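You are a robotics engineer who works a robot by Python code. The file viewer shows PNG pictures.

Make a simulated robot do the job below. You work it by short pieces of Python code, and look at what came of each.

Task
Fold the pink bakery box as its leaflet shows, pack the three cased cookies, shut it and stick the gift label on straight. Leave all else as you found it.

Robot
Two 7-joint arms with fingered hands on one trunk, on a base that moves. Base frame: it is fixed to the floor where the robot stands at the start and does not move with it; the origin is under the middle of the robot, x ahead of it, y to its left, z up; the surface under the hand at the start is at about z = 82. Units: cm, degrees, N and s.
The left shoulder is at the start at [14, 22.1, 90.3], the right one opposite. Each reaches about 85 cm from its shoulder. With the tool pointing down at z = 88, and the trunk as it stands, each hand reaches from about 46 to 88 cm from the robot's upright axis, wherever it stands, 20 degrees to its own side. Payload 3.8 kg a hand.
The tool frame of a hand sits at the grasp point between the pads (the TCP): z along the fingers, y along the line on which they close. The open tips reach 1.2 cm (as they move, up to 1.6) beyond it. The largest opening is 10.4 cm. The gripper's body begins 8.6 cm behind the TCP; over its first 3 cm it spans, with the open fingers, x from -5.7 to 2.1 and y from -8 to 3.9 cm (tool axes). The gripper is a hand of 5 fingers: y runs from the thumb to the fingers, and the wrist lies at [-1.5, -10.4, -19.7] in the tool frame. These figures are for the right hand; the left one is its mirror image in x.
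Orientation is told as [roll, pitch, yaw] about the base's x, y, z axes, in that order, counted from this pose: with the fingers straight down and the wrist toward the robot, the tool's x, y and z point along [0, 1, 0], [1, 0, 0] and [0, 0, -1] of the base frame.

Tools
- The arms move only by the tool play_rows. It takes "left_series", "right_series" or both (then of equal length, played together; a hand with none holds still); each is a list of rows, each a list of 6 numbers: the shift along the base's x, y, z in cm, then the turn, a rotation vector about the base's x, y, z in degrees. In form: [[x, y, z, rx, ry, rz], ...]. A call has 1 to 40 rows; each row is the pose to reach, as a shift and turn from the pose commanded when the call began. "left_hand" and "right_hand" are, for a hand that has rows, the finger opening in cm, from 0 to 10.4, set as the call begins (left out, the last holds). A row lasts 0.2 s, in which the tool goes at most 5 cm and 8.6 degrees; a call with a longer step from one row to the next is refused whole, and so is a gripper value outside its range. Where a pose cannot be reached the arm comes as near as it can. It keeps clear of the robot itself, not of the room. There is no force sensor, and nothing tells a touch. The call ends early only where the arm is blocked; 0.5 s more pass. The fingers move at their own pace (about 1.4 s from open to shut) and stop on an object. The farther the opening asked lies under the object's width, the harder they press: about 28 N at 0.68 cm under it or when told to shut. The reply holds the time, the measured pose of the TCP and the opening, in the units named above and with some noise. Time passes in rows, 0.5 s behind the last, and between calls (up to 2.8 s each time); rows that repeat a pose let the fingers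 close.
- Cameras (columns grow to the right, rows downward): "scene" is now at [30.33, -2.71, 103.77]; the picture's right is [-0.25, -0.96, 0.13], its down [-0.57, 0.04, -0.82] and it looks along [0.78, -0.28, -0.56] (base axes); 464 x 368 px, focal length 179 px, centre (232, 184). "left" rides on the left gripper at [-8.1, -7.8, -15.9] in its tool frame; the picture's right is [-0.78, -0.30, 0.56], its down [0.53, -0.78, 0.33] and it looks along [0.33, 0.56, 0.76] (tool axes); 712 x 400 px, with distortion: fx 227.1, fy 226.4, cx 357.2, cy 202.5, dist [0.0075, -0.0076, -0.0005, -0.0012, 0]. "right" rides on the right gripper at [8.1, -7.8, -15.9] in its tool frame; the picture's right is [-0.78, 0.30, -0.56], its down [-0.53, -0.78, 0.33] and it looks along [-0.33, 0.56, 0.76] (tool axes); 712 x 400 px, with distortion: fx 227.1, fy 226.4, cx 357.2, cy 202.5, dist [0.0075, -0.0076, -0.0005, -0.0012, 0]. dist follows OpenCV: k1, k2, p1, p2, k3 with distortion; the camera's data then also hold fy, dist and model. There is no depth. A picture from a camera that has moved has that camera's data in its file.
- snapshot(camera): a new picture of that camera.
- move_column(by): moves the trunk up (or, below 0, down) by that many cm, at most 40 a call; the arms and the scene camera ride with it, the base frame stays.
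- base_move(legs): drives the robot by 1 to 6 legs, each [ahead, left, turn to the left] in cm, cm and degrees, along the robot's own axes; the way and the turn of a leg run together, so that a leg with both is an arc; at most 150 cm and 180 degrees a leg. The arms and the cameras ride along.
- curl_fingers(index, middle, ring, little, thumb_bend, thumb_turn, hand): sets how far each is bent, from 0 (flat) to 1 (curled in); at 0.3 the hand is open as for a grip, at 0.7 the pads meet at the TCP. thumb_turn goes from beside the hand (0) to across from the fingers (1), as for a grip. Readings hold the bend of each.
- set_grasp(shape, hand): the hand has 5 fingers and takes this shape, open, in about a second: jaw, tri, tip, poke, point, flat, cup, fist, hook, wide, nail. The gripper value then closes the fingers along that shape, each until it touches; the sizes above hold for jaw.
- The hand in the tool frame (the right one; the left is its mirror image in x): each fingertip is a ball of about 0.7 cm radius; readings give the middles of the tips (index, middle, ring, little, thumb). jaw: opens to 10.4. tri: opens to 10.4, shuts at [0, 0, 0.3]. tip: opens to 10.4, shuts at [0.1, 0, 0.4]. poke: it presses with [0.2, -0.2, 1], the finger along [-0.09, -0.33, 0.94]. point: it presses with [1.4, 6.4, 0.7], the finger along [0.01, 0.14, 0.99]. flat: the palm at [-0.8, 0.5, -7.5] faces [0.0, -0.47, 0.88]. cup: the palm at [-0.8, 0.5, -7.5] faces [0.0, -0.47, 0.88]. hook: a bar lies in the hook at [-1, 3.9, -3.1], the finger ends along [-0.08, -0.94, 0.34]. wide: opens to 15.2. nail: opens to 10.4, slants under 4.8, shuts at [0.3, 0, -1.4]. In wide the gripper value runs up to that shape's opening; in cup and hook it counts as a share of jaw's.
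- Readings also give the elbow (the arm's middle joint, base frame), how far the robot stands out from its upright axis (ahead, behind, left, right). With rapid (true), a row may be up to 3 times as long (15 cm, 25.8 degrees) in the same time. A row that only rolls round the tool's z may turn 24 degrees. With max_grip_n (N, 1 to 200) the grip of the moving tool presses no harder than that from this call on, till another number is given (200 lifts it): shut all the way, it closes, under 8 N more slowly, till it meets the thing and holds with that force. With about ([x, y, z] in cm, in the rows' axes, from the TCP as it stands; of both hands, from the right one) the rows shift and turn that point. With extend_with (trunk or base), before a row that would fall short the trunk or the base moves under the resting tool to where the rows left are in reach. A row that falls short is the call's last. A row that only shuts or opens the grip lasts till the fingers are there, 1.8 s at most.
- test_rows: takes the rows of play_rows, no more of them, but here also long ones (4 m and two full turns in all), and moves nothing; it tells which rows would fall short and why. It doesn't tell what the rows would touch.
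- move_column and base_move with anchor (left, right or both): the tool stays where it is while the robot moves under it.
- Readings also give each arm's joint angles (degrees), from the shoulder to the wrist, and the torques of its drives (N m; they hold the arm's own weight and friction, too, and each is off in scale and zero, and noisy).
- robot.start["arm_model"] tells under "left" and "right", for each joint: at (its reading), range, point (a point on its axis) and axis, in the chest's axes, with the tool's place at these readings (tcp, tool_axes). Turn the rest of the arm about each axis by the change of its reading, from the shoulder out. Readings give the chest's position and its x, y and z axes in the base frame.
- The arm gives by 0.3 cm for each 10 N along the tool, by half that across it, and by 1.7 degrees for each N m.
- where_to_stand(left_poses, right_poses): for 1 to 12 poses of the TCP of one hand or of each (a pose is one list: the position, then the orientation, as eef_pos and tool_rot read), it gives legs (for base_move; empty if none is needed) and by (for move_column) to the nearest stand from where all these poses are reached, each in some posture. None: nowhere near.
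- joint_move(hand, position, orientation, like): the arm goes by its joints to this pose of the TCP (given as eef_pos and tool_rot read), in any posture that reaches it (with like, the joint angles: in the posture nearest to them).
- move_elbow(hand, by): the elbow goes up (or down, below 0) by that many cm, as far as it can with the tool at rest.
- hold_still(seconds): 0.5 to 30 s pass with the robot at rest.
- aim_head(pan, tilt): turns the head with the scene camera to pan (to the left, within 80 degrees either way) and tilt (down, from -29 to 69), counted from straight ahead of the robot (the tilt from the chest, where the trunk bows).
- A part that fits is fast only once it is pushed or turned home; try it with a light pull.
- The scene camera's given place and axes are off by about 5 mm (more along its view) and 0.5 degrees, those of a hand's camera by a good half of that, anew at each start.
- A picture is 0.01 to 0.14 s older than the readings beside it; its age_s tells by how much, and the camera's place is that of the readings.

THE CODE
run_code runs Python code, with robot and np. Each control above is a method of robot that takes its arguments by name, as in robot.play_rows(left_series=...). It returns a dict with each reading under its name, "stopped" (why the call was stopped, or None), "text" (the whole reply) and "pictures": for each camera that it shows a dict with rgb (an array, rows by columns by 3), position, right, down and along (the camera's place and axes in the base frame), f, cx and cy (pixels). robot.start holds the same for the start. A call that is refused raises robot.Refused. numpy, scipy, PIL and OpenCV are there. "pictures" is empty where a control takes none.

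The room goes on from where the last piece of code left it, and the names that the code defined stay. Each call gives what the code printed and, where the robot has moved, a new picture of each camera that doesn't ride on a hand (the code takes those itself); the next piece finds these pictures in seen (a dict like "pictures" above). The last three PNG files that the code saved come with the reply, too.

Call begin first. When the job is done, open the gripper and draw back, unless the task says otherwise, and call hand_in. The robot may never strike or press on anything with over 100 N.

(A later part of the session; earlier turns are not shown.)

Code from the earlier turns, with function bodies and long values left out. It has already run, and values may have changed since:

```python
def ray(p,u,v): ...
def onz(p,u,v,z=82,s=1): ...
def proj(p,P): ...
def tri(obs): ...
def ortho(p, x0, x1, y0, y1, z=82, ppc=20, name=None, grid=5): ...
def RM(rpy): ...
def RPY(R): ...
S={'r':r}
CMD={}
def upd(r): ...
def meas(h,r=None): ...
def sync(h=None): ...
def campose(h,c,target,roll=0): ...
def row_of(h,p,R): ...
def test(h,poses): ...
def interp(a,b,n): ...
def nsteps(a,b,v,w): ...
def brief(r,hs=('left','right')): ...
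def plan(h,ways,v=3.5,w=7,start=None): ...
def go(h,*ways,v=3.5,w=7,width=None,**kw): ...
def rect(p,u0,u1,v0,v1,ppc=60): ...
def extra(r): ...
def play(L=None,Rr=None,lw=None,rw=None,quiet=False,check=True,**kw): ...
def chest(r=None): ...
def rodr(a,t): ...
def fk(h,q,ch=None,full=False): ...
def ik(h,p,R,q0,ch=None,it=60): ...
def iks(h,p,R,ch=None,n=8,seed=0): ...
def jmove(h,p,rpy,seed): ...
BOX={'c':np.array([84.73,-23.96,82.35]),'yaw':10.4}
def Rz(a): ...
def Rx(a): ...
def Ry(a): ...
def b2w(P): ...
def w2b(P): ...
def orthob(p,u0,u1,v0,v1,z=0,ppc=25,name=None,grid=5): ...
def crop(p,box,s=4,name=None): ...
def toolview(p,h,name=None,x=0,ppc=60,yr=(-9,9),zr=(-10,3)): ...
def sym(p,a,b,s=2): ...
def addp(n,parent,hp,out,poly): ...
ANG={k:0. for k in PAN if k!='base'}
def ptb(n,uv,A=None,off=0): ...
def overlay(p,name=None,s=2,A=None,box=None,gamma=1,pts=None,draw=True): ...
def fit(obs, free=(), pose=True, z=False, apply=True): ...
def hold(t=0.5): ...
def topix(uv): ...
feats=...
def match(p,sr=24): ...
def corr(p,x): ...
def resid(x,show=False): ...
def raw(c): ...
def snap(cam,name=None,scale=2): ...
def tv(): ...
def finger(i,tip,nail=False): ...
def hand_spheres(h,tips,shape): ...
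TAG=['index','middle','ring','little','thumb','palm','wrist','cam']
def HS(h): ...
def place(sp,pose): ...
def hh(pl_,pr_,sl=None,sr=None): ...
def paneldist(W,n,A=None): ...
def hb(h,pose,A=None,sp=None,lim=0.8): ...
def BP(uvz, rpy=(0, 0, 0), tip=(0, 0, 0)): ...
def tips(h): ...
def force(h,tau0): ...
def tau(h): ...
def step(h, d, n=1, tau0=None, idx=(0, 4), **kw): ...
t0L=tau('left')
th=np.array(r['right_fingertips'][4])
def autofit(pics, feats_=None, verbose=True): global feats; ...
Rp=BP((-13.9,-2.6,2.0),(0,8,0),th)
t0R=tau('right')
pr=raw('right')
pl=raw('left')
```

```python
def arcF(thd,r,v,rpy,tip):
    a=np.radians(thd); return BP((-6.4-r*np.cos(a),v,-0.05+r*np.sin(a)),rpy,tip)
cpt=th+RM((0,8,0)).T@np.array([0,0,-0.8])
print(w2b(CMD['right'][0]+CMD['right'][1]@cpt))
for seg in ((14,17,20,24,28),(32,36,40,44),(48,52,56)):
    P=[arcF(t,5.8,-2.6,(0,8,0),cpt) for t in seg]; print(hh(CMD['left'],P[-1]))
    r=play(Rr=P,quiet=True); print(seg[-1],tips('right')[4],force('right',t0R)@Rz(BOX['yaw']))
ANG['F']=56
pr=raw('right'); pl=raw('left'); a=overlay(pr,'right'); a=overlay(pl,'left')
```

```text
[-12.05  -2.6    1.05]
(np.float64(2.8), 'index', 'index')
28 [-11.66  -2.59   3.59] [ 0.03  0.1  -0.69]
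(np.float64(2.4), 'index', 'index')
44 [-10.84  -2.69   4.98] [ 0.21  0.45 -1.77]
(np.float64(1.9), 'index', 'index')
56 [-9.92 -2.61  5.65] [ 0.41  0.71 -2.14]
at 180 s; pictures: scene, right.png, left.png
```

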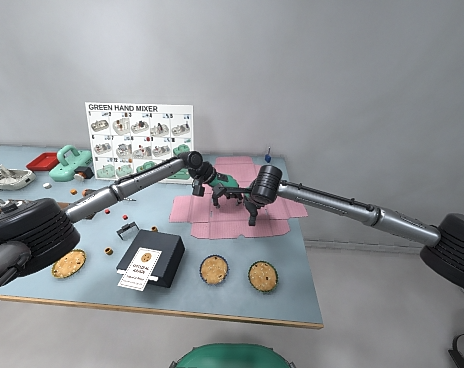

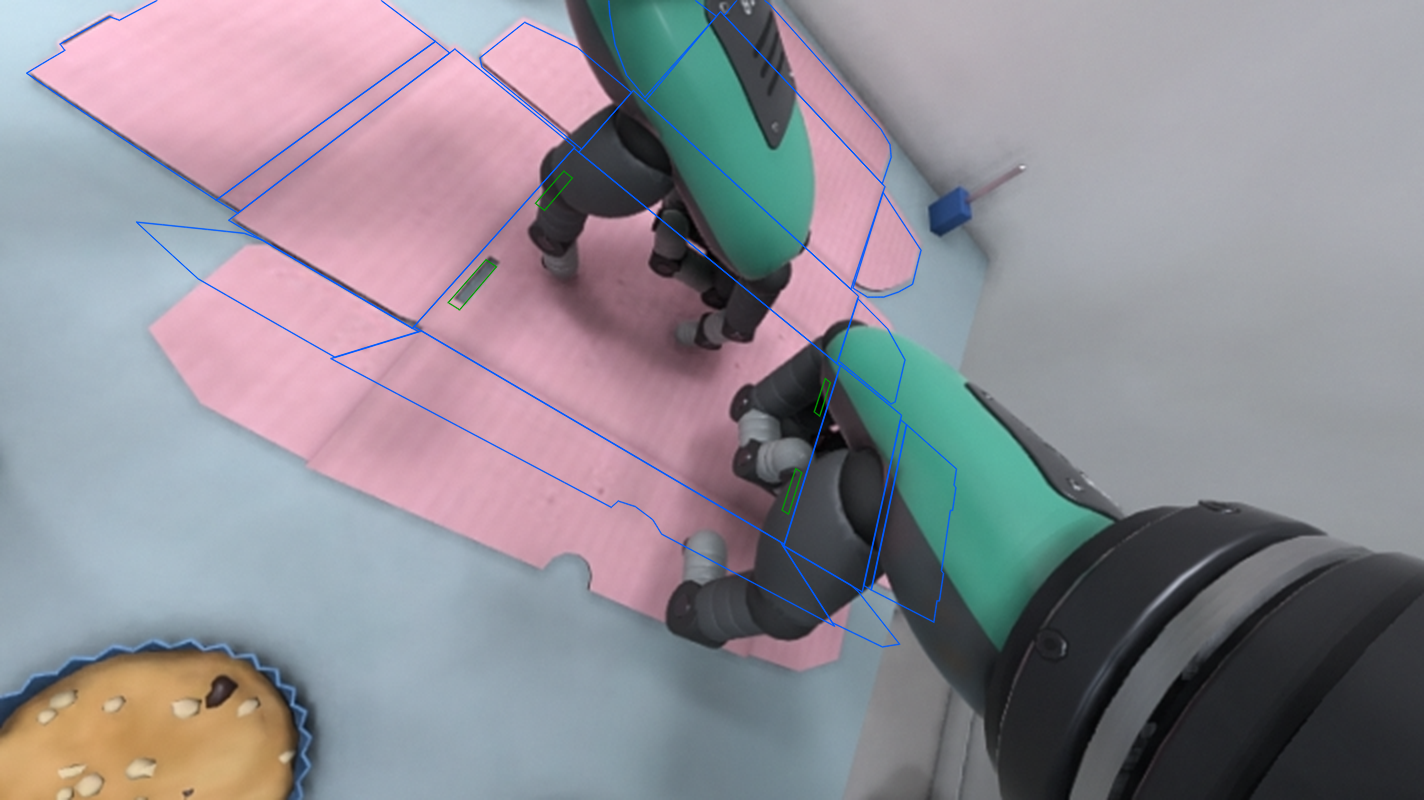

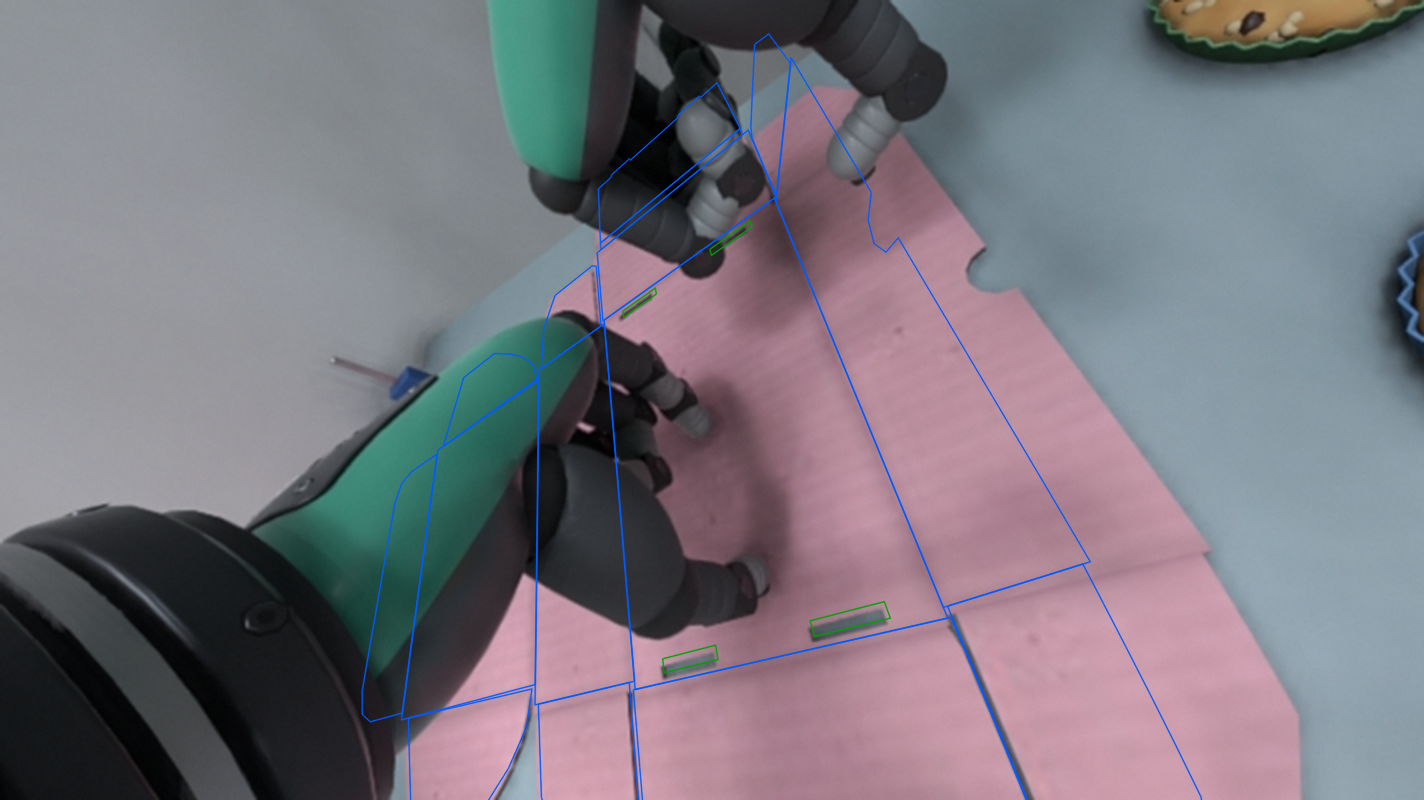

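```python
ANG['F']=0
autofit([pl,pr])
Rp=BP((-13.9,-2.6,1.4),(0,6,0),th)
r=go('right',(Rp[0]+[0,0,4],Rp[1]),Rp); t0R=tau('right')
r=step('right',(0,0,-0.5),2,t0R)
r=step('right',(0.5,0,0),4,t0R)
r=step('right',(0.3,0,0),1,t0R)
print(r['right_fingertips'][4])
```

```text
shift [0.27 0.12 0.   0.66] {} res [0.19 0.15 0.53 0.13 0.13 0.09 0.17 0.12 0.23 0.22]
{'c': array([ 84.98, -23.54,  82.2 ]), 'yaw': np.float64(13.1319509343436)}
right pos [ 74.72 -28.67  82.05] rpy [ 0.1  5.9 13.1] err [-0.14  0.02  0.21] [ 0.12 -0.07 -0.04] w 3.48 elbow [60.58, -64.42, 104.86]
cmd [-11.03  -2.71  -0.86] err [-0.03 -0.16  0.29] tips [-10.96  -2.47   5.18] [-13.94  -2.8    1.14] F [-0.2 -0.1  0.6]
cmd [-11.03  -2.71  -1.36] err [-0.3  -0.13  0.29] tips [-11.23  -2.43   4.68] [-14.21  -2.76   0.64] F [-0.  -0.1  0.1]
cmd [-10.53  -2.71  -1.36] err [-0.15  0.01  0.26] tips [-10.57  -2.29   4.65] [-13.55  -2.64   0.61] F [-0.1  0.4  0.4]
cmd [-10.03  -2.71  -1.36] err [-0.37  0.03  0.29] tips [-10.29  -2.27   4.68] [-13.35  -2.61   0.73] F [-2.9  0.1  2. ]
cmd [-9.53 -2.71 -1.36] err [-0.57  0.16  0.29] tips [-9.98 -2.15  4.68] [-13.2   -2.43   0.65] F [-8.2 -0.8  3.1]
cmd [-9.03 -2.71 -1.36] err [-0.54 -0.05  0.44] tips [-9.46 -2.34  4.83] [-12.68  -2.76   0.8 ] F [-9.5 -2.   4. ]
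cmd [-8.73 -2.71 -1.36] err [-0.53 -0.22  0.39] tips [-9.15 -2.51  4.78] [-12.49  -2.91   0.81] F [-11.9  -2.6   6.5]
[0.03, -3.4, -1.43]
at 186 s; pictures: scene
```

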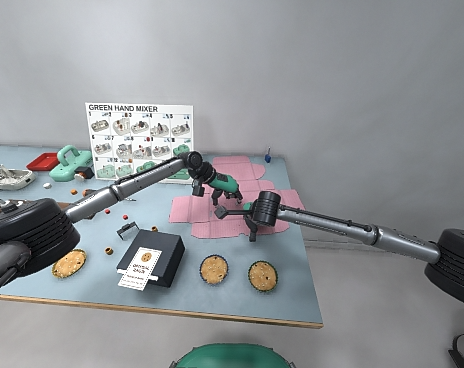

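```python
pr=raw('right'); pl=raw('left'); ps=raw('scene'); a=overlay(pr,'right'); a=overlay(ps,'scene',s=6,box=(150,130,330,260))
autofit([pl,pr,ps]); print(tips('left')[[0,4]],force('left',t0L)@Rz(BOX['yaw']),tips('right')[4])
```

```text
shift [0.35 0.27 0.   1.82] {} res [0.05 0.05 0.19 1.   0.16 0.05 0.32 0.18 0.09 0.11 0.1  0.04 0.09 0.04
 0.27 0.03 0.13 0.23 0.22]
{'c': array([ 85.33, -23.27,  82.2 ]), 'yaw': np.float64(14.947537407674742)}
[[-0.13  0.35  0.99]
 [-0.52  7.46  0.91]] [ 3.68  0.94 17.46] [-12.99  -2.69   0.81]
at 186 s; pictures: right.png, scene.png
```

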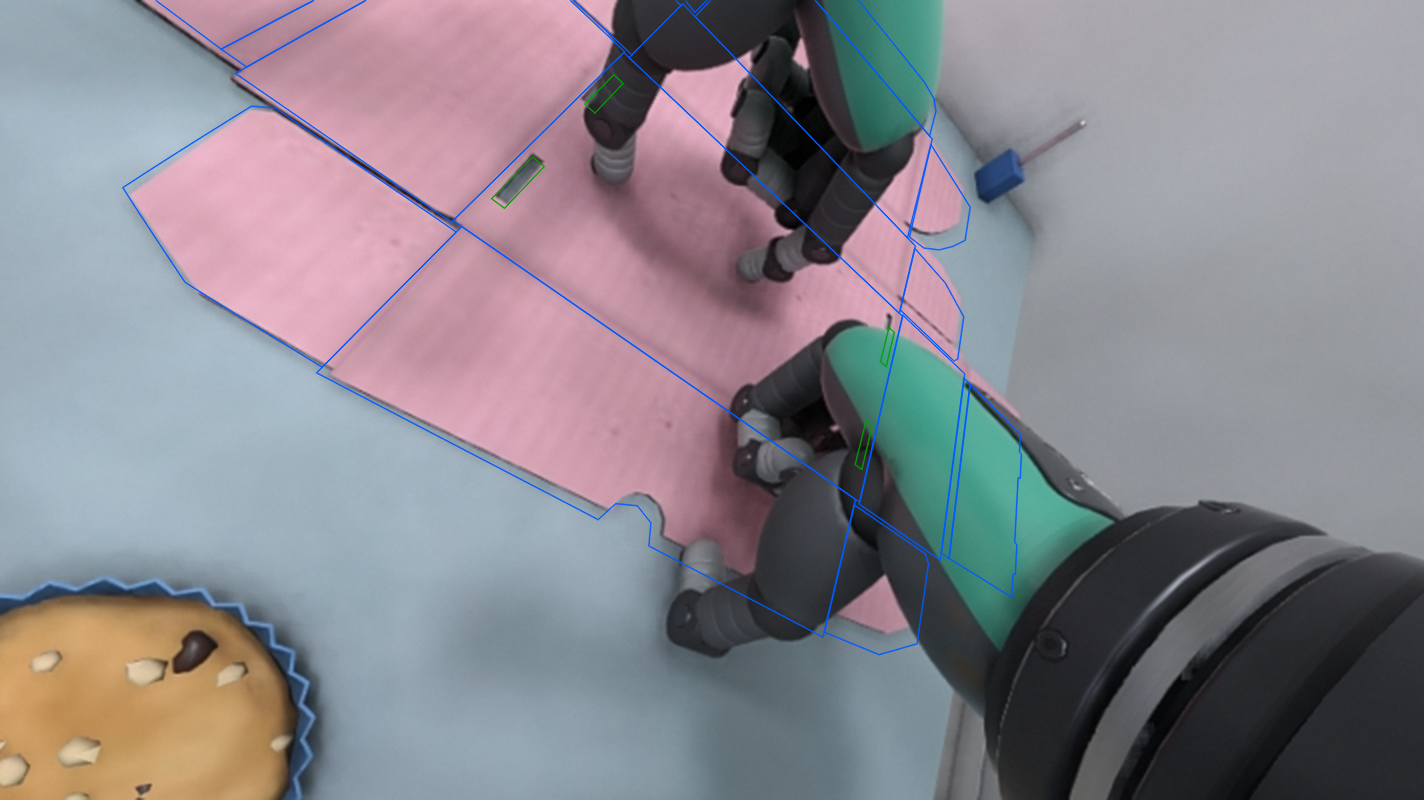

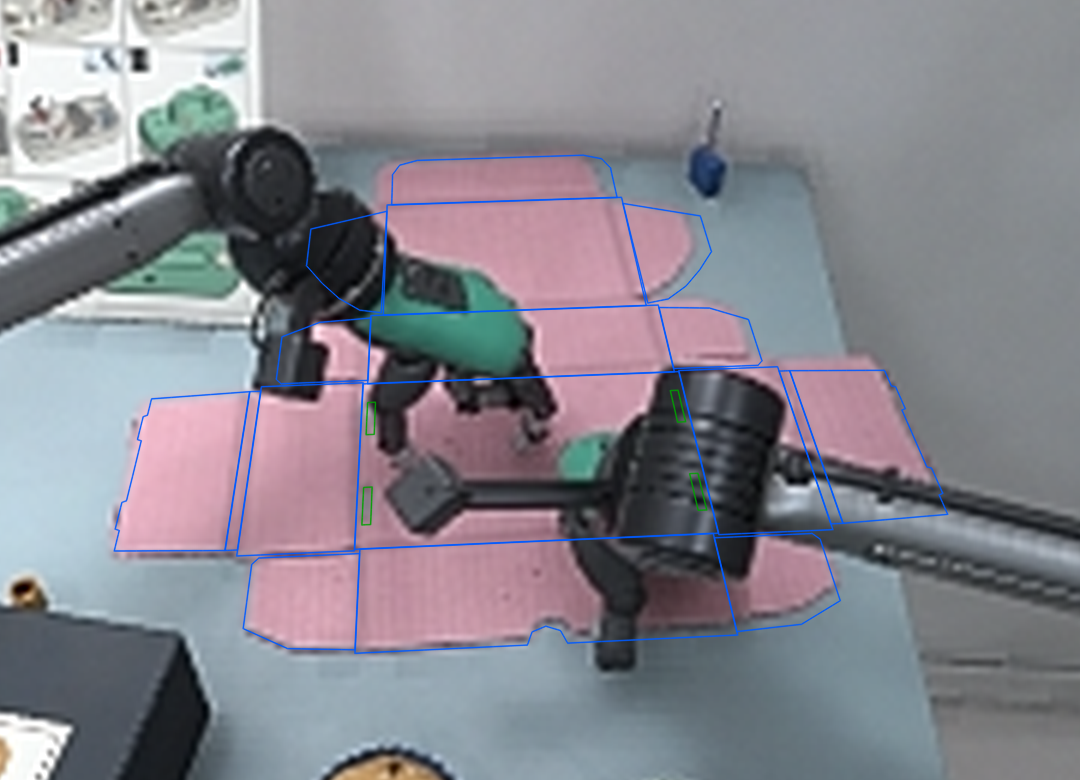

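```python
Rr_=CMD['right'][1]; cpt=th+Rr_.T@np.array([0,0,-0.8])
c0=w2b(CMD['right'][0]+Rr_@cpt); print(c0); rc=-6.4-c0[0]
for t in (0,3,6,9,12,15,18,21,24,27,30):
    a=np.radians(t); P=b2w((-6.4-rc*np.cos(a),c0[1],-0.05+rc*np.sin(a)))
    r=play(Rr=[(P-Rr_@cpt,Rr_)],quiet=True); f=force('right',t0R)@Rz(BOX['yaw']); T=tips('right')[4]
    print(t,T,'rad',np.hypot(T[0]+6.4,T[2]-0.75).round(2),'F',f,'thumb',r['right_fingertips'][4])
    if r['right_fingertips'][4][1]>-3.1: print('slipped'); break
pr=raw('right'); a=overlay(pr,'right')
```

```text
[-12.09  -2.4   -0.4 ]
0 [-13.03  -2.59   0.73] rad 6.63 F [-6.89 -0.6  -2.05] thumb [0.05, -3.49, -1.23]
3 [-13.04  -2.6    0.88] rad 6.64 F [-6.7  -0.81 -1.91] thumb [0.05, -3.49, -1.23]
6 [-13.07  -2.61   1.22] rad 6.68 F [-5.99 -0.86 -2.91] thumb [0.05, -3.49, -1.23]
9 [-13.07  -2.51   1.52] rad 6.72 F [-7.8  -1.29 -1.47] thumb [0.05, -3.49, -1.23]
12 [-12.96  -2.55   1.71] rad 6.63 F [-8.3 -0.9 -2. ] thumb [0.05, -3.49, -1.23]
15 [-12.84  -2.54   1.96] rad 6.55 F [-7.52 -0.64 -2.73] thumb [0.05, -3.49, -1.23]
18 [-12.79  -2.54   2.37] rad 6.59 F [-8.41 -1.2  -1.21] thumb [0.05, -3.49, -1.23]
21 [-11.81  -2.46   2.98] rad 5.85 F [ 0.25  0.49 -0.84] thumb [0.11, -3.11, -1.47]
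24 [-11.46  -2.58   3.18] rad 5.61 F [ 0.15  0.58 -0.81] thumb [0.06, -2.92, -1.49]
slipped
at 191 s; pictures: scene, right.png
```

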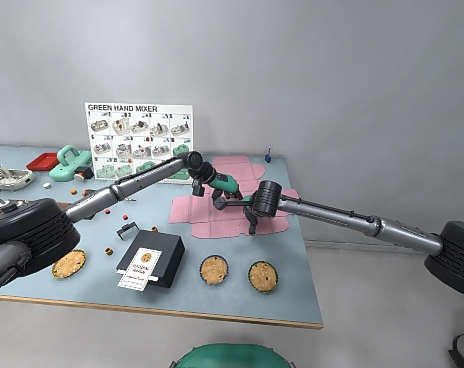

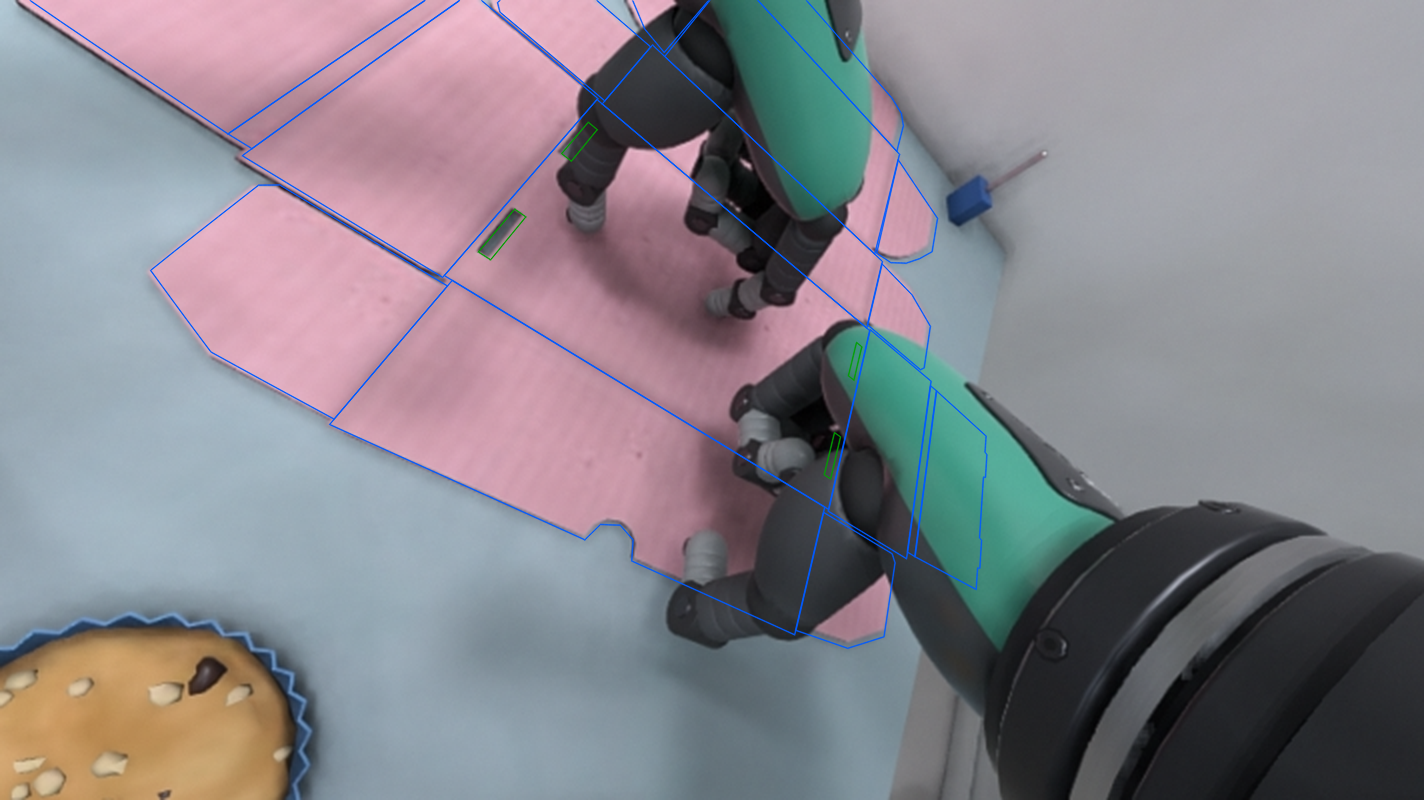

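```python
r=go('right',(CMD['right'][0]+[-1,-2,6],None),((80,-46,102),(0,-10,15)))
r=go('left',(CMD['left'][0]+[0,0,4],None),v=1.5)
r=go('left',((78,-8,104),(0,-5,-10)))
hold(); ps=raw('scene'); pl=raw('left'); pr=raw('right'); autofit([pl,pr,ps])
a=ortho(ps,45,122,-52,30,z=82.05,ppc=14,name='o1'); a=ortho(pl,55,122,-50,15,z=82.05,ppc=14,name='o2'); a=overlay(pr,'right')
```

```text
right pos [ 79.97 -45.86 102.39] rpy [  0.1 -10.4  15. ] err [-0.03  0.14  0.39] [ 0.2  -0.36  0.02] w 3.5 elbow [50.21, -78.73, 116.01]
left pos [ 83.81 -19.57  86.25] rpy [ -0.1  -0.2 -69.6] err [ 0.12 -0.01  0.05] [-0.22  0.02 -0.07] w 5.84 elbow [52.61, 6.47, 108.44]
left pos [ 78.07  -8.05 103.91] rpy [ -0.1  -5.1 -10. ] err [ 0.07 -0.05 -0.09] [-0.12 -0.08 -0.01] w 5.84 elbow [42.4, 17.32, 115.84]
shift [0.17 0.14 0.   0.84] {} res [0.06 0.06 0.07 0.14 0.08 0.12 0.09 0.14 0.05 0.08 0.03 0.06 0.15 0.02
 0.1  0.27 0.18 0.07 0.08 0.1  0.1  0.1  0.06 0.12 0.09 0.03 0.05 0.06
 0.12 0.08 0.04 0.05 0.26 0.08 0.07 0.12 0.01 0.05 0.11 0.23 0.03 0.11
 0.3  0.1  0.16 0.11 0.17 0.29 0.2  0.12 0.13 0.34 0.14]
{'c': array([ 85.5 , -23.13,  82.2 ]), 'yaw': np.float64(15.784004111731734)}
at 197 s; pictures: scene, o1.png, o2.png, right.png
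```

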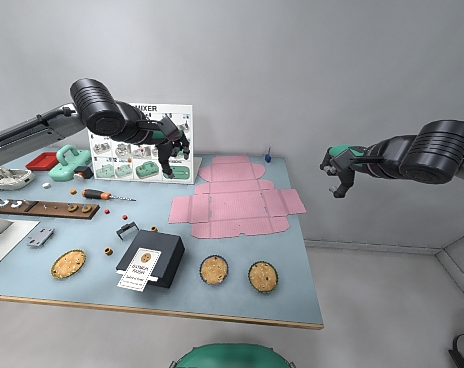

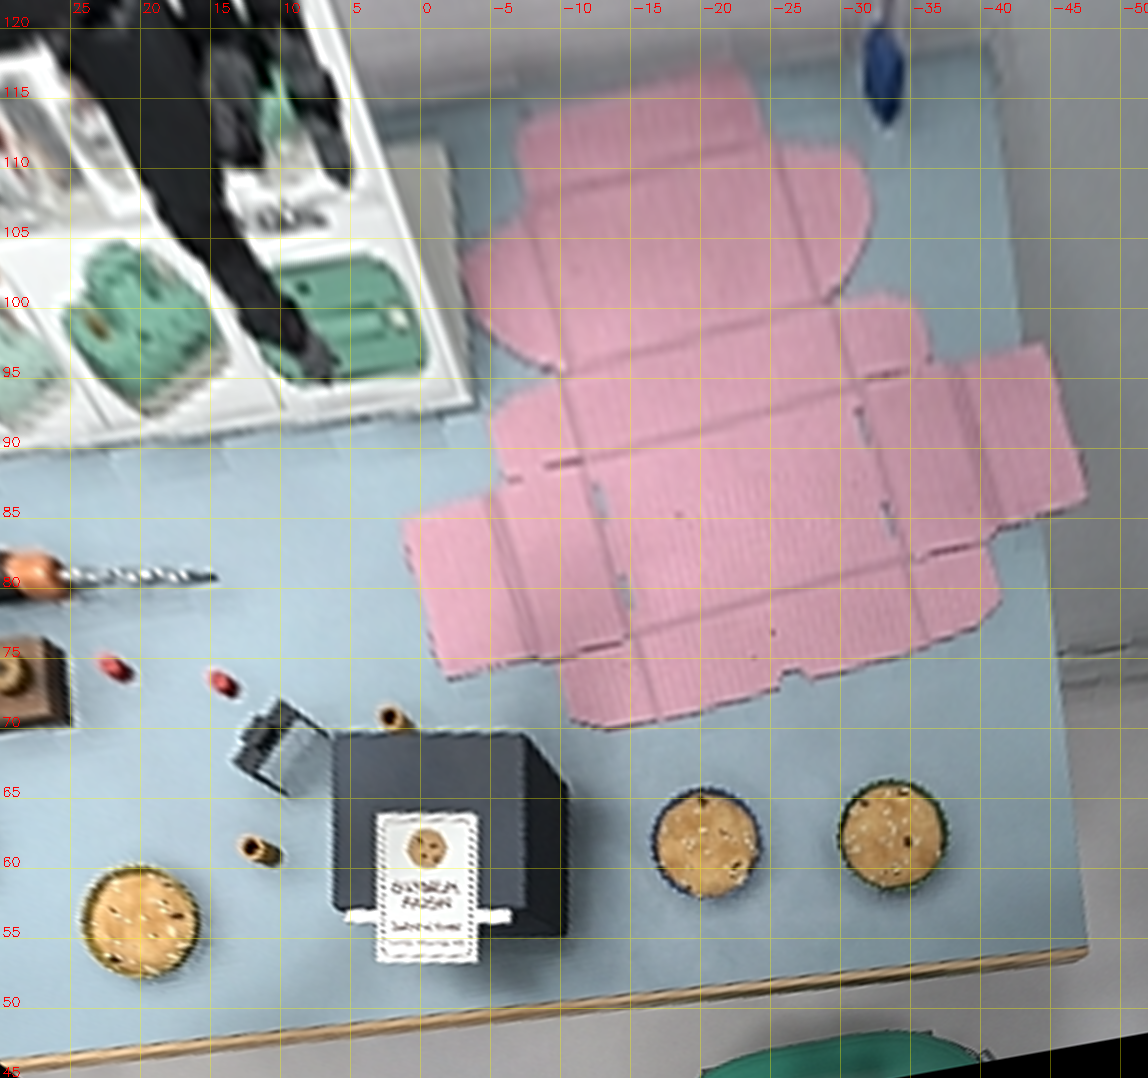

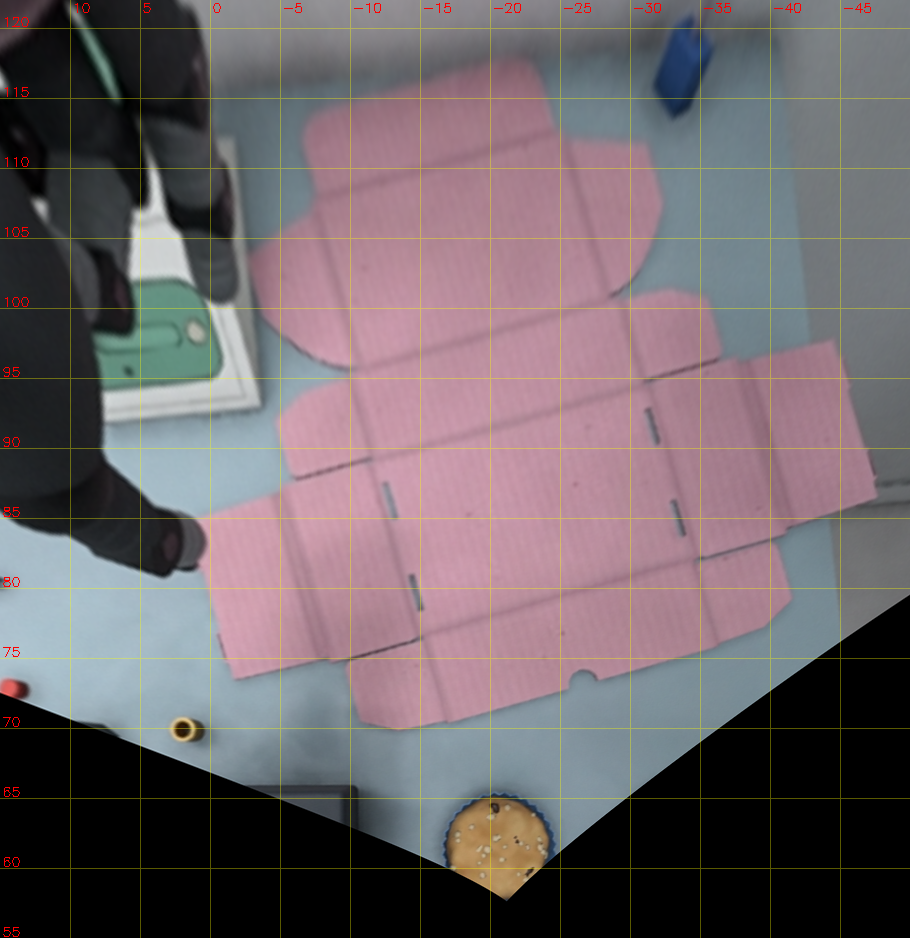

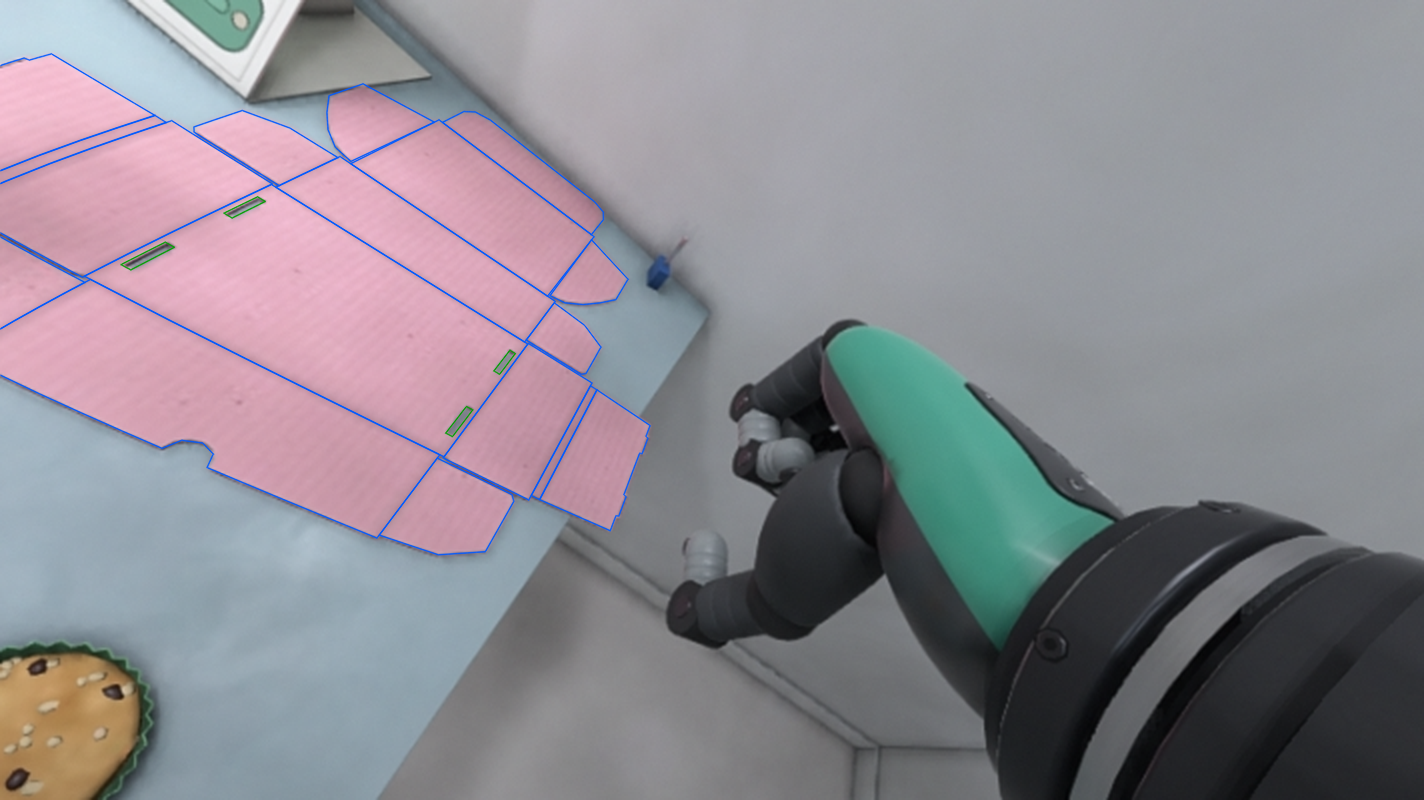

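```python
def playh(h,P,**kw): return play(L=P,**kw) if h=='left' else play(Rr=P,**kw)
T0={}
def press(h,F,dz=0.25,maxd=2.5,d=(0,0,-1),verbose=False):
    d=Rz(BOX['yaw'])@np.array(d,float); p,R=CMD[h]
    playh(h,[(p+d*0.2,R)],quiet=True); T0[h]=tau(h); s=0.2
    while s<maxd:
        s+=dz; playh(h,[(p+d*s,R)],quiet=True); f=-force(h,T0[h])@d
        if verbose: print(round(s,2),round(f,1),tips(h)[[0,4]].ravel())
        if f>F: break
    print(h,'pressed',round(s,2),'F',force(h,T0[h])@Rz(BOX['yaw']),'tips',tips(h)[[0,1,4]].ravel())
def drag(c,yaw,hs=('left',),v=0.8,w=1.5):
    c=np.array([*c,BOX['c'][2]]); n=int(np.ceil(max(np.linalg.norm(c-BOX['c'])/v,abs(yaw-BOX['yaw'])/w))); P={}
    for h in hs:
        p,R=CMD[h]; P[h]=[(BOX['c']+(c-BOX['c'])*s+Rz((yaw-BOX['yaw'])*s)@(p-BOX['c']),Rz((yaw-BOX['yaw'])*s)@R) for s in np.arange(1,n+1)/n]
    r=play(L=P.get('left'),Rr=P.get('right'),quiet=True); BOX['c']=c; BOX['yaw']=yaw
    for h in hs: print(h,force(h,T0[h])@Rz(BOX['yaw']))
def look(fitit=False,cams=('scene','left','right'),feats_=None,draw=True):
    global ps,pl,pr
    ps=raw('scene'); pl=raw('left'); pr=raw('right')
    if fitit: autofit([pl,pr,ps],feats_)
    c=proj(ps,b2w((3,0,4)))[0].astype(int); S['sbox']=(c[0]-90,c[1]-70,c[0]+90,c[1]+55)
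    if 'scene' in cams: overlay(ps,'scene',s=6,box=S['sbox'],draw=draw)
    if 'left' in cams: overlay(pl,'left',draw=draw)
    if 'right' in cams: overlay(pr,'right',draw=draw)
r=upd(robot.set_grasp(shape='jaw',hand='left')); r=play(L=[CMD['left']]*3,lw=8,quiet=True); print(r['left_fingertips'])
Lh=BP((0,3,1.5),(0,1,-70),(0,0,0.4))
r=go('left',(Lh[0]+[0,0,8],Lh[1]),Lh)
press('left',9)
drag((82.7,-24.6),11)
look(True,('scene','left'))
```

```text
[[-0.57, 4.69, 0.4], [1.17, 4.67, 0.41], [2.65, 4.83, -0.02], [4.19, 4.52, -1.36], [-0.03, -4.73, 0.38]]
left pos [ 84.69 -20.29  84.01] rpy [  0.1   0.7 -54.2] err [ 0.   -0.04 -0.09] [-0.18 -0.26  0.01] w 8.07 elbow [52.18, 6.56, 107.66]
left pressed 1.45 F [ 1.05  0.58 11.24] tips [ 1.13 -1.73  0.94  2.66 -1.1   1.08 -1.56  7.42  0.98]
left [ 3.86  1.2  13.4 ]
shift [2.35 1.16 0.   3.83] {} res [0.17 0.18 0.3 ]
{'c': array([ 85.05, -23.44,  82.2 ]), 'yaw': np.float64(14.828092097420315)}
at 207 s; pictures: scene, scene.png, left.png
```

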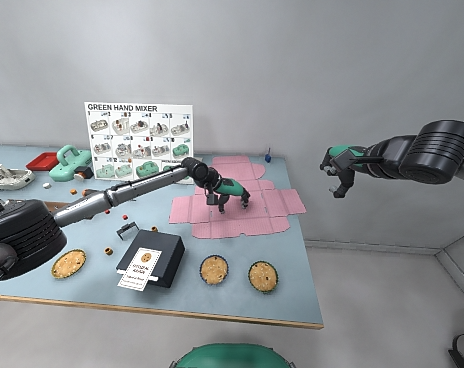

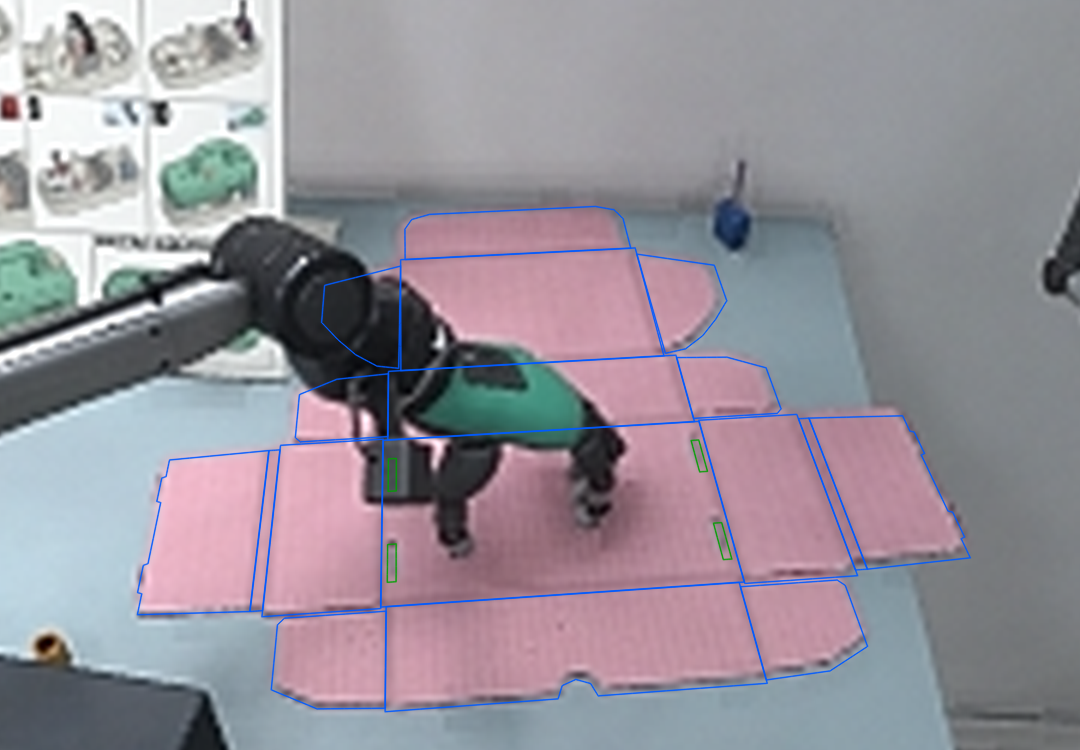

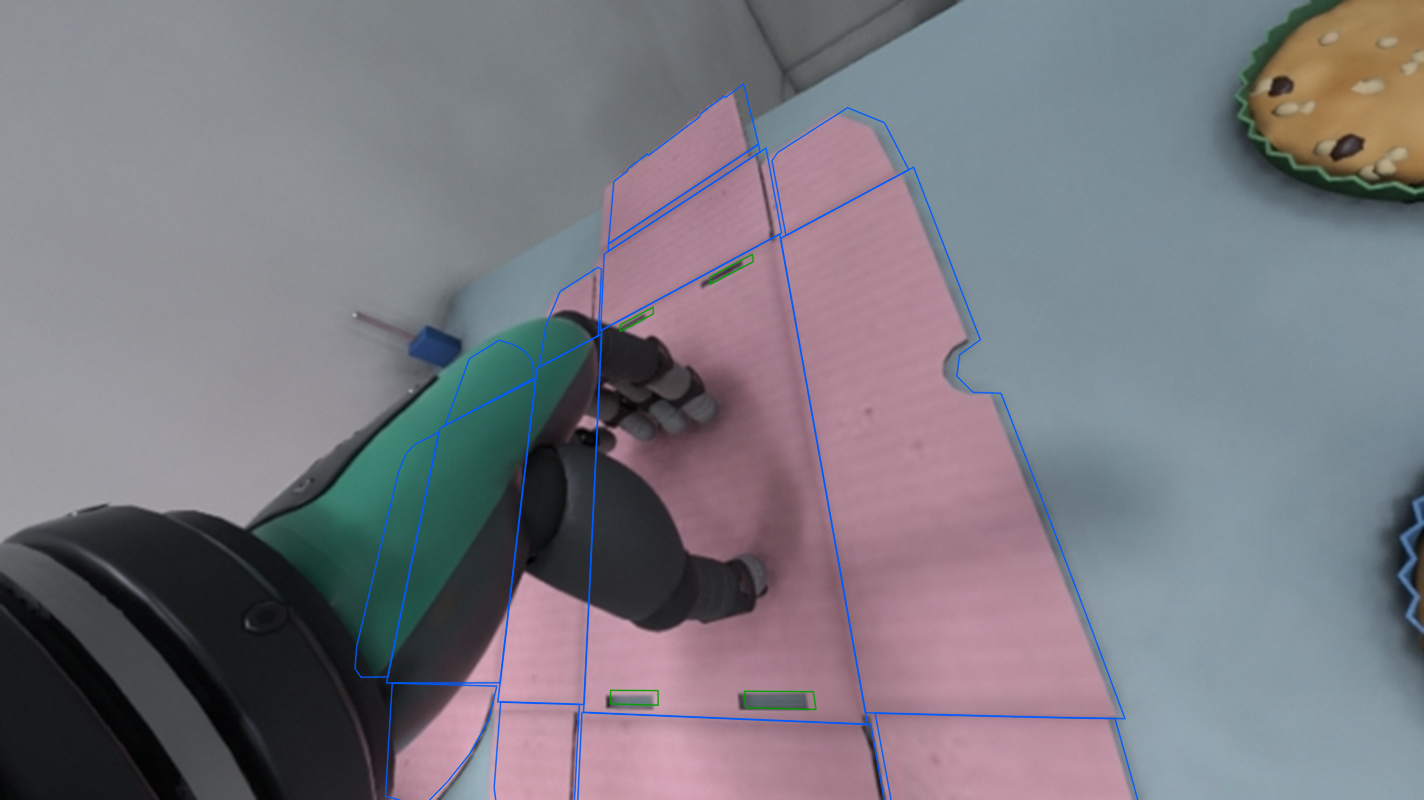

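```python
r=go('left',(CMD['left'][0]+[0,0,5],None),v=1.5,quiet=True)
BOX['c']=np.array([85.5,-23.13,82.2]); BOX['yaw']=15.78
look(True,())
r=upd(robot.set_grasp(shape='wide',hand='left')); r=play(L=[CMD['left']]*3,lw=14,quiet=True); print(r['left_fingertips'])
ft=np.array(r['left_fingertips']); mid=(ft[0]+ft[1])/4+ft[4]/2
pit=np.degrees(np.arctan2(ft[4][2]-(ft[0][2]+ft[1][2])/2,(ft[0][1]-ft[4][1]))); print(mid,pit)
Lh=BP((0,0,1.6),(0,pit+1,-70),mid)
r=go('left',(Lh[0]+[0,0,3],Lh[1]),Lh); print(tips('left'))
press('left',7)
drag((83.5,-24.3),12.5)
look(True,('scene','left'))
```

```text
shift [-0.   -0.15  0.   -0.02] {} res [0.08 0.16 0.11 0.09 0.07 0.1  0.05 0.58 0.12 0.2  0.14 0.67 0.18 0.18
 0.07 0.05 0.07 0.1  0.1  0.08 0.04 0.26 0.03 0.06 0.09 0.11 0.08 0.1
 0.04 0.23 0.12 0.13 0.15 0.25 0.13 0.1  0.48 0.21]
{'c': array([ 85.5 , -23.28,  82.2 ]), 'yaw': np.float64(15.762933033408373)}
[[-0.6, 7.72, -0.92], [1.13, 7.71, -0.81], [2.73, 7.76, -1.21], [4.38, 7.38, -3.22], [0.04, -7.76, -0.9]]
[ 0.15 -0.02 -0.88] -0.12954450037608953
left pos [ 85.3  -23.37  82.83] rpy [ -0.1   0.7 -54.3] err [-0.08  0.   -0.09] [-0.2  -0.02 -0.06] w 13.98 elbow [53.72, 3.95, 107.29]
[[ 1.86 -7.51  1.46]
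 [ 3.48 -6.91  1.34]
 [ 5.01 -6.41  1.74]
 [ 6.44 -5.52  3.75]
 [-2.82  7.26  1.62]]
left pressed 1.2 F [-0.83  1.78  9.3 ] tips [ 2.   -7.74  0.81  3.65 -7.11  0.77 -2.59  7.06  0.69]
left [ 3.32 -1.05  5.7 ]
shift [1.36 0.83 0.   1.58] {} res [0.07 0.14 0.03 0.15 0.08 0.09 0.22 0.28 0.28 0.17]
{'c': array([ 84.86, -23.47,  82.2 ]), 'yaw': np.float64(14.082375085921592)}
at 215 s; pictures: scene, scene.png, left.png
```

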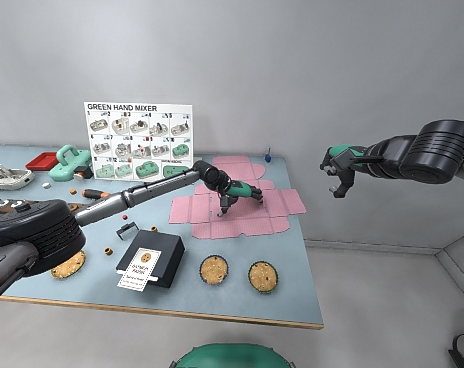

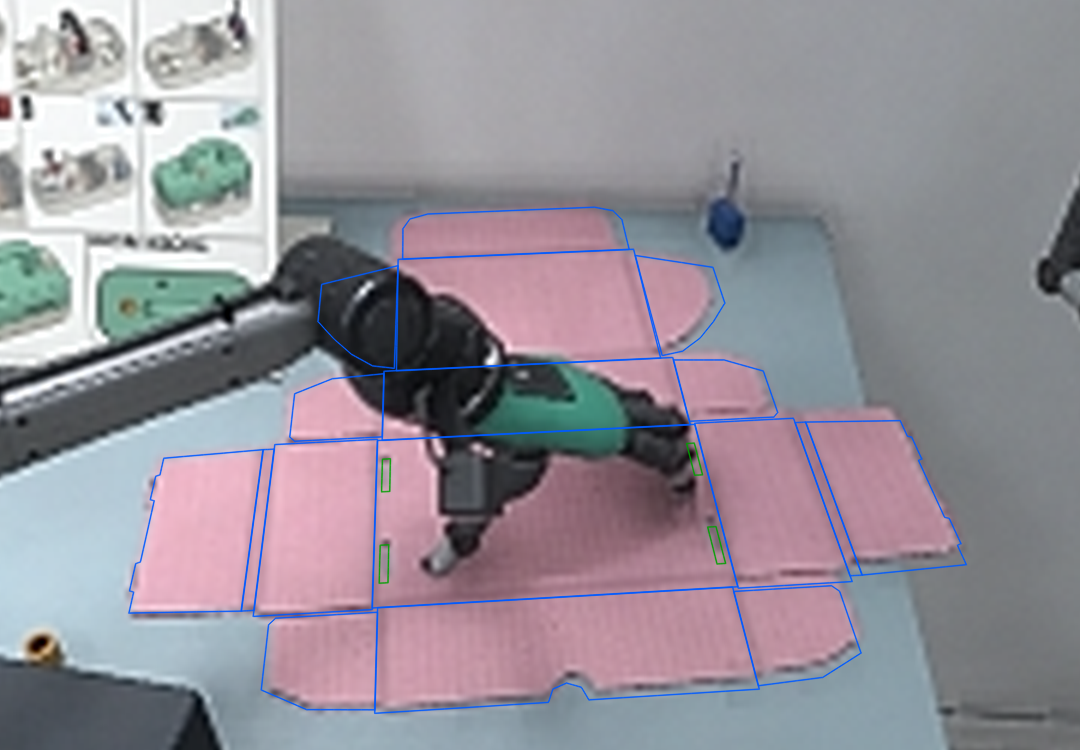

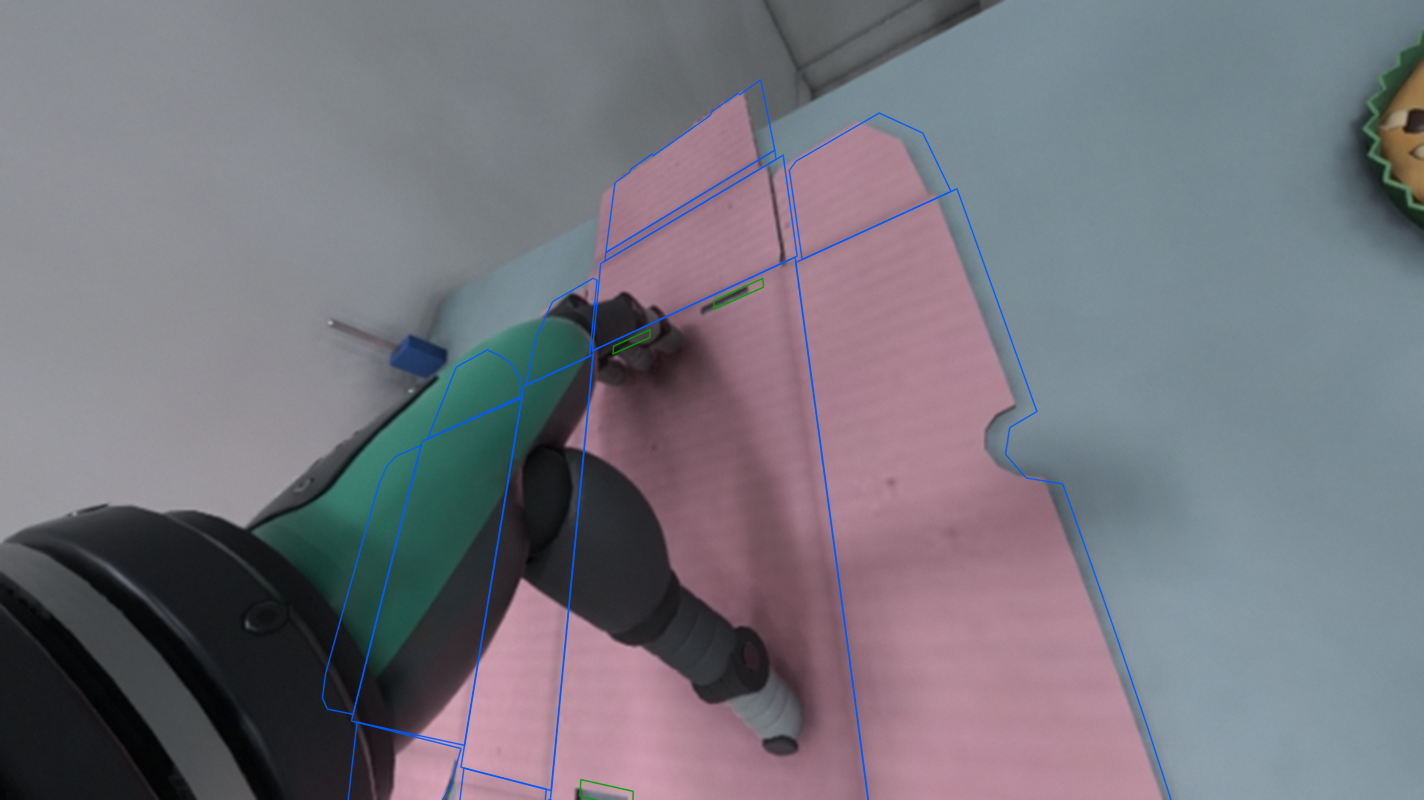

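```python
r=go('left',(CMD['left'][0]+[0,0,5],None),v=1.5,quiet=True)
r=go('left',((78,-10,102),(0,-5,-10)),quiet=True)
BOX['c']=np.array([85.5,-23.28,82.2]); BOX['yaw']=15.76
look(True,())
def TOOL(z,y):
    z=np.array(z,float); z/=np.linalg.norm(z); y=np.array(y,float); y-=z*(y@z); y/=np.linalg.norm(y); return np.stack([np.cross(y,z),y,z],1)
def dirv(az,el): az,el=np.radians([az,el]); return np.array([np.cos(az)*np.cos(el),np.sin(az)*np.cos(el),np.sin(el)])
def tabledist(W):
    # clearance of spheres to the table slab
    a=np.radians(6.3); ex=np.array([np.cos(a),np.sin(a),0]); ey=np.array([-np.sin(a),np.cos(a),0]); Q=W[:,:3]-[54.2,-47.6,82.03]
    d=np.stack([np.maximum(0,-Q@ex),np.maximum(0,-Q@ey),np.maximum(0,np.maximum(Q[:,2],-2.6-Q[:,2]))],1)
    D=np.linalg.norm(d,axis=1)-W[:,3]; i=D.argmin(); return round(float(D[i]),1),TAG[int(W[i,4])]
JAW0=[[0.6,0.7,0.4],[-1.1,0.7,0.4],[-2.7,0.8,0],[-4.2,1,-1.2],[0,-0.8,0.3]]
JAW4=[[0.6,2.7,0.5],[-1.1,2.7,0.5],[-2.7,2.8,0],[-4.2,2.8,-1.2],[0,-2.8,0.4]]
for up in (1,-1):
  for az in (50,70,90):
    for el in (0,-15):
        R=TOOL(dirv(az,el),(0,0,up)); P=BP((-2.5,-22.3,-0.1),R,(-0.3,0,0.35))
        q,e,m=ik('right',*P,S['r']['right_joint angles'])
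        print(up,az,el,q.round(),round(e,1),round(m),tabledist(place(hand_spheres('right',JAW4,'jaw'),P)))
```

```text
shift [-0.1  -0.01  0.    0.08] {} res [0.1  0.09 0.09 0.18 0.17 0.01 0.1  0.13 0.11 0.15 0.12 0.12 0.04 0.02
 0.15 0.08 0.11 0.37 0.17 0.18 0.19 0.21 0.22 0.24 0.21 0.27 0.27 0.06
 0.1  0.11 0.16 0.06 0.05 0.09 0.15 0.04 0.04 0.14 0.03 0.05 0.06 0.26
 0.05 0.03 0.25 0.12 0.16 0.09 0.11 0.14 0.18 0.11 0.08 0.37 0.16]
{'c': array([ 85.4 , -23.29,  82.2 ]), 'yaw': np.float64(15.844063572479852)}
1 50 0 [ 37.  26. -39.  25.   3.  95.  46.] 3.8 20 (0.8, 'thumb')
1 50 -15 [ 39.  31. -48.  29.   3.  86.  47.] 0.0 27 (1.4, 'thumb')
1 70 0 [ 45.  31. -65.  25.  15. 102.  54.] 9.0 13 (0.9, 'thumb')
1 70 -15 [ 47.  32. -56.  25.  -4.  97.  57.] 5.5 18 (1.6, 'thumb')
1 90 0 [ 49.  30. -63.  25.   4. 105.  65.] 14.4 10 (1.0, 'thumb')
1 90 -15 [ 51.  34. -61.  29.  -9. 103.  64.] 11.7 12 (1.7, 'thumb')
-1 50 0 [ 18.  45. -19.  82.  94. -53. 113.] 0.0 59 (0.1, 'ring')
-1 50 -15 [ 29.  53. -33.  87.  84. -56. 132.] 0.0 40 (0.7, 'ring')
-1 70 0 [ 34.  38. -21.  60.  97. -77.  90.] 0.0 38 (0.7, 'middle')
-1 70 -15 [ 40.  46. -36.  70.  92. -72. 104.] 0.0 43 (1.4, 'middle')
-1 90 0 [ 63.  22. -18.  11.  75. -96.  59.] 0.5 9 (0.7, 'index')
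-1 90 -15 [ 55.  36. -42.  45.  90. -87.  79.] 0.0 28 (1.4, 'index')
at 218 s; pictures: scene
```

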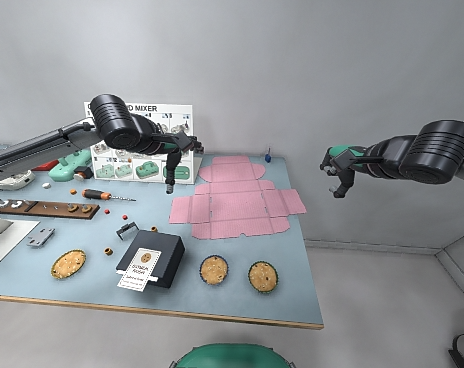

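```python
r=upd(robot.set_grasp(shape='jaw',hand='right')); r=play(Rr=[CMD['right']]*4,rw=4.5,quiet=True); print(r['right_fingertips'])
Rg=TOOL(dirv(72,-5),(0,0,-1)); Pg=BP((-1.5,-22.5,-0.1),Rg,(-0.3,0,0.35))
pre=(Pg[0]-Pg[1][:,2]*5,Pg[1])
P=plan('right',[((84,-56,98),(50,10,25)),(pre[0]+[0,-2,8],pre[1]),pre])
print(test('right',P),min(tabledist(place(HS('right'),q)) for q in P),tabledist(place(HS('right'),Pg)))
r=play(Rr=P); print(r['right_joint angles'])
r=go('right',(Pg[0]-Pg[1][:,2]*2.5,Pg[1]),v=1.5)
look(False,('scene','right')); print(tips('right'))
```

```text
[[0.58, 2.99, 0.37], [-1.14, 2.88, 0.36], [-2.68, 3.11, -0.07], [-4.3, 3.24, -1.19], [0.01, -3.01, 0.25]]
every row is in reach
right fingertips at the last pose, as now bent (base frame): [[90.7, -50.6, 79.7], [89.0, -50.6, 79.7], [87.3, -50.9, 79.7], [85.7, -52.0, 79.7], [90.1, -50.2, 85.7]] (6.0, 'middle') (1.1, 'middle')
right pos [ 90.19 -50.72  82.7 ] rpy [ -1.5  84.9 -93.5] err [-0.01 -0.03  0.13] [-0.09  0.14  0.15] w 4.49 elbow [57.8, -71.25, 108.05]
[60.6, 53.4, -74.9, 53.3, 133.9, -66.9, 79.4]
right pos [ 90.24 -48.2   82.46] rpy [ -1.2  84.9 -93.5] err [-0.05 -0.    0.11] [-0.09  0.11 -0.15] w 4.49 elbow [58.24, -70.66, 108.26]
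[[ -1.56 -25.36  -2.75]
 [ -3.2  -24.83  -2.64]
 [ -4.9  -24.68  -2.63]
 [ -6.69 -25.34  -2.85]
 [ -1.97 -24.8    3.24]]
at 229 s; pictures: scene, scene.png, right.png
```

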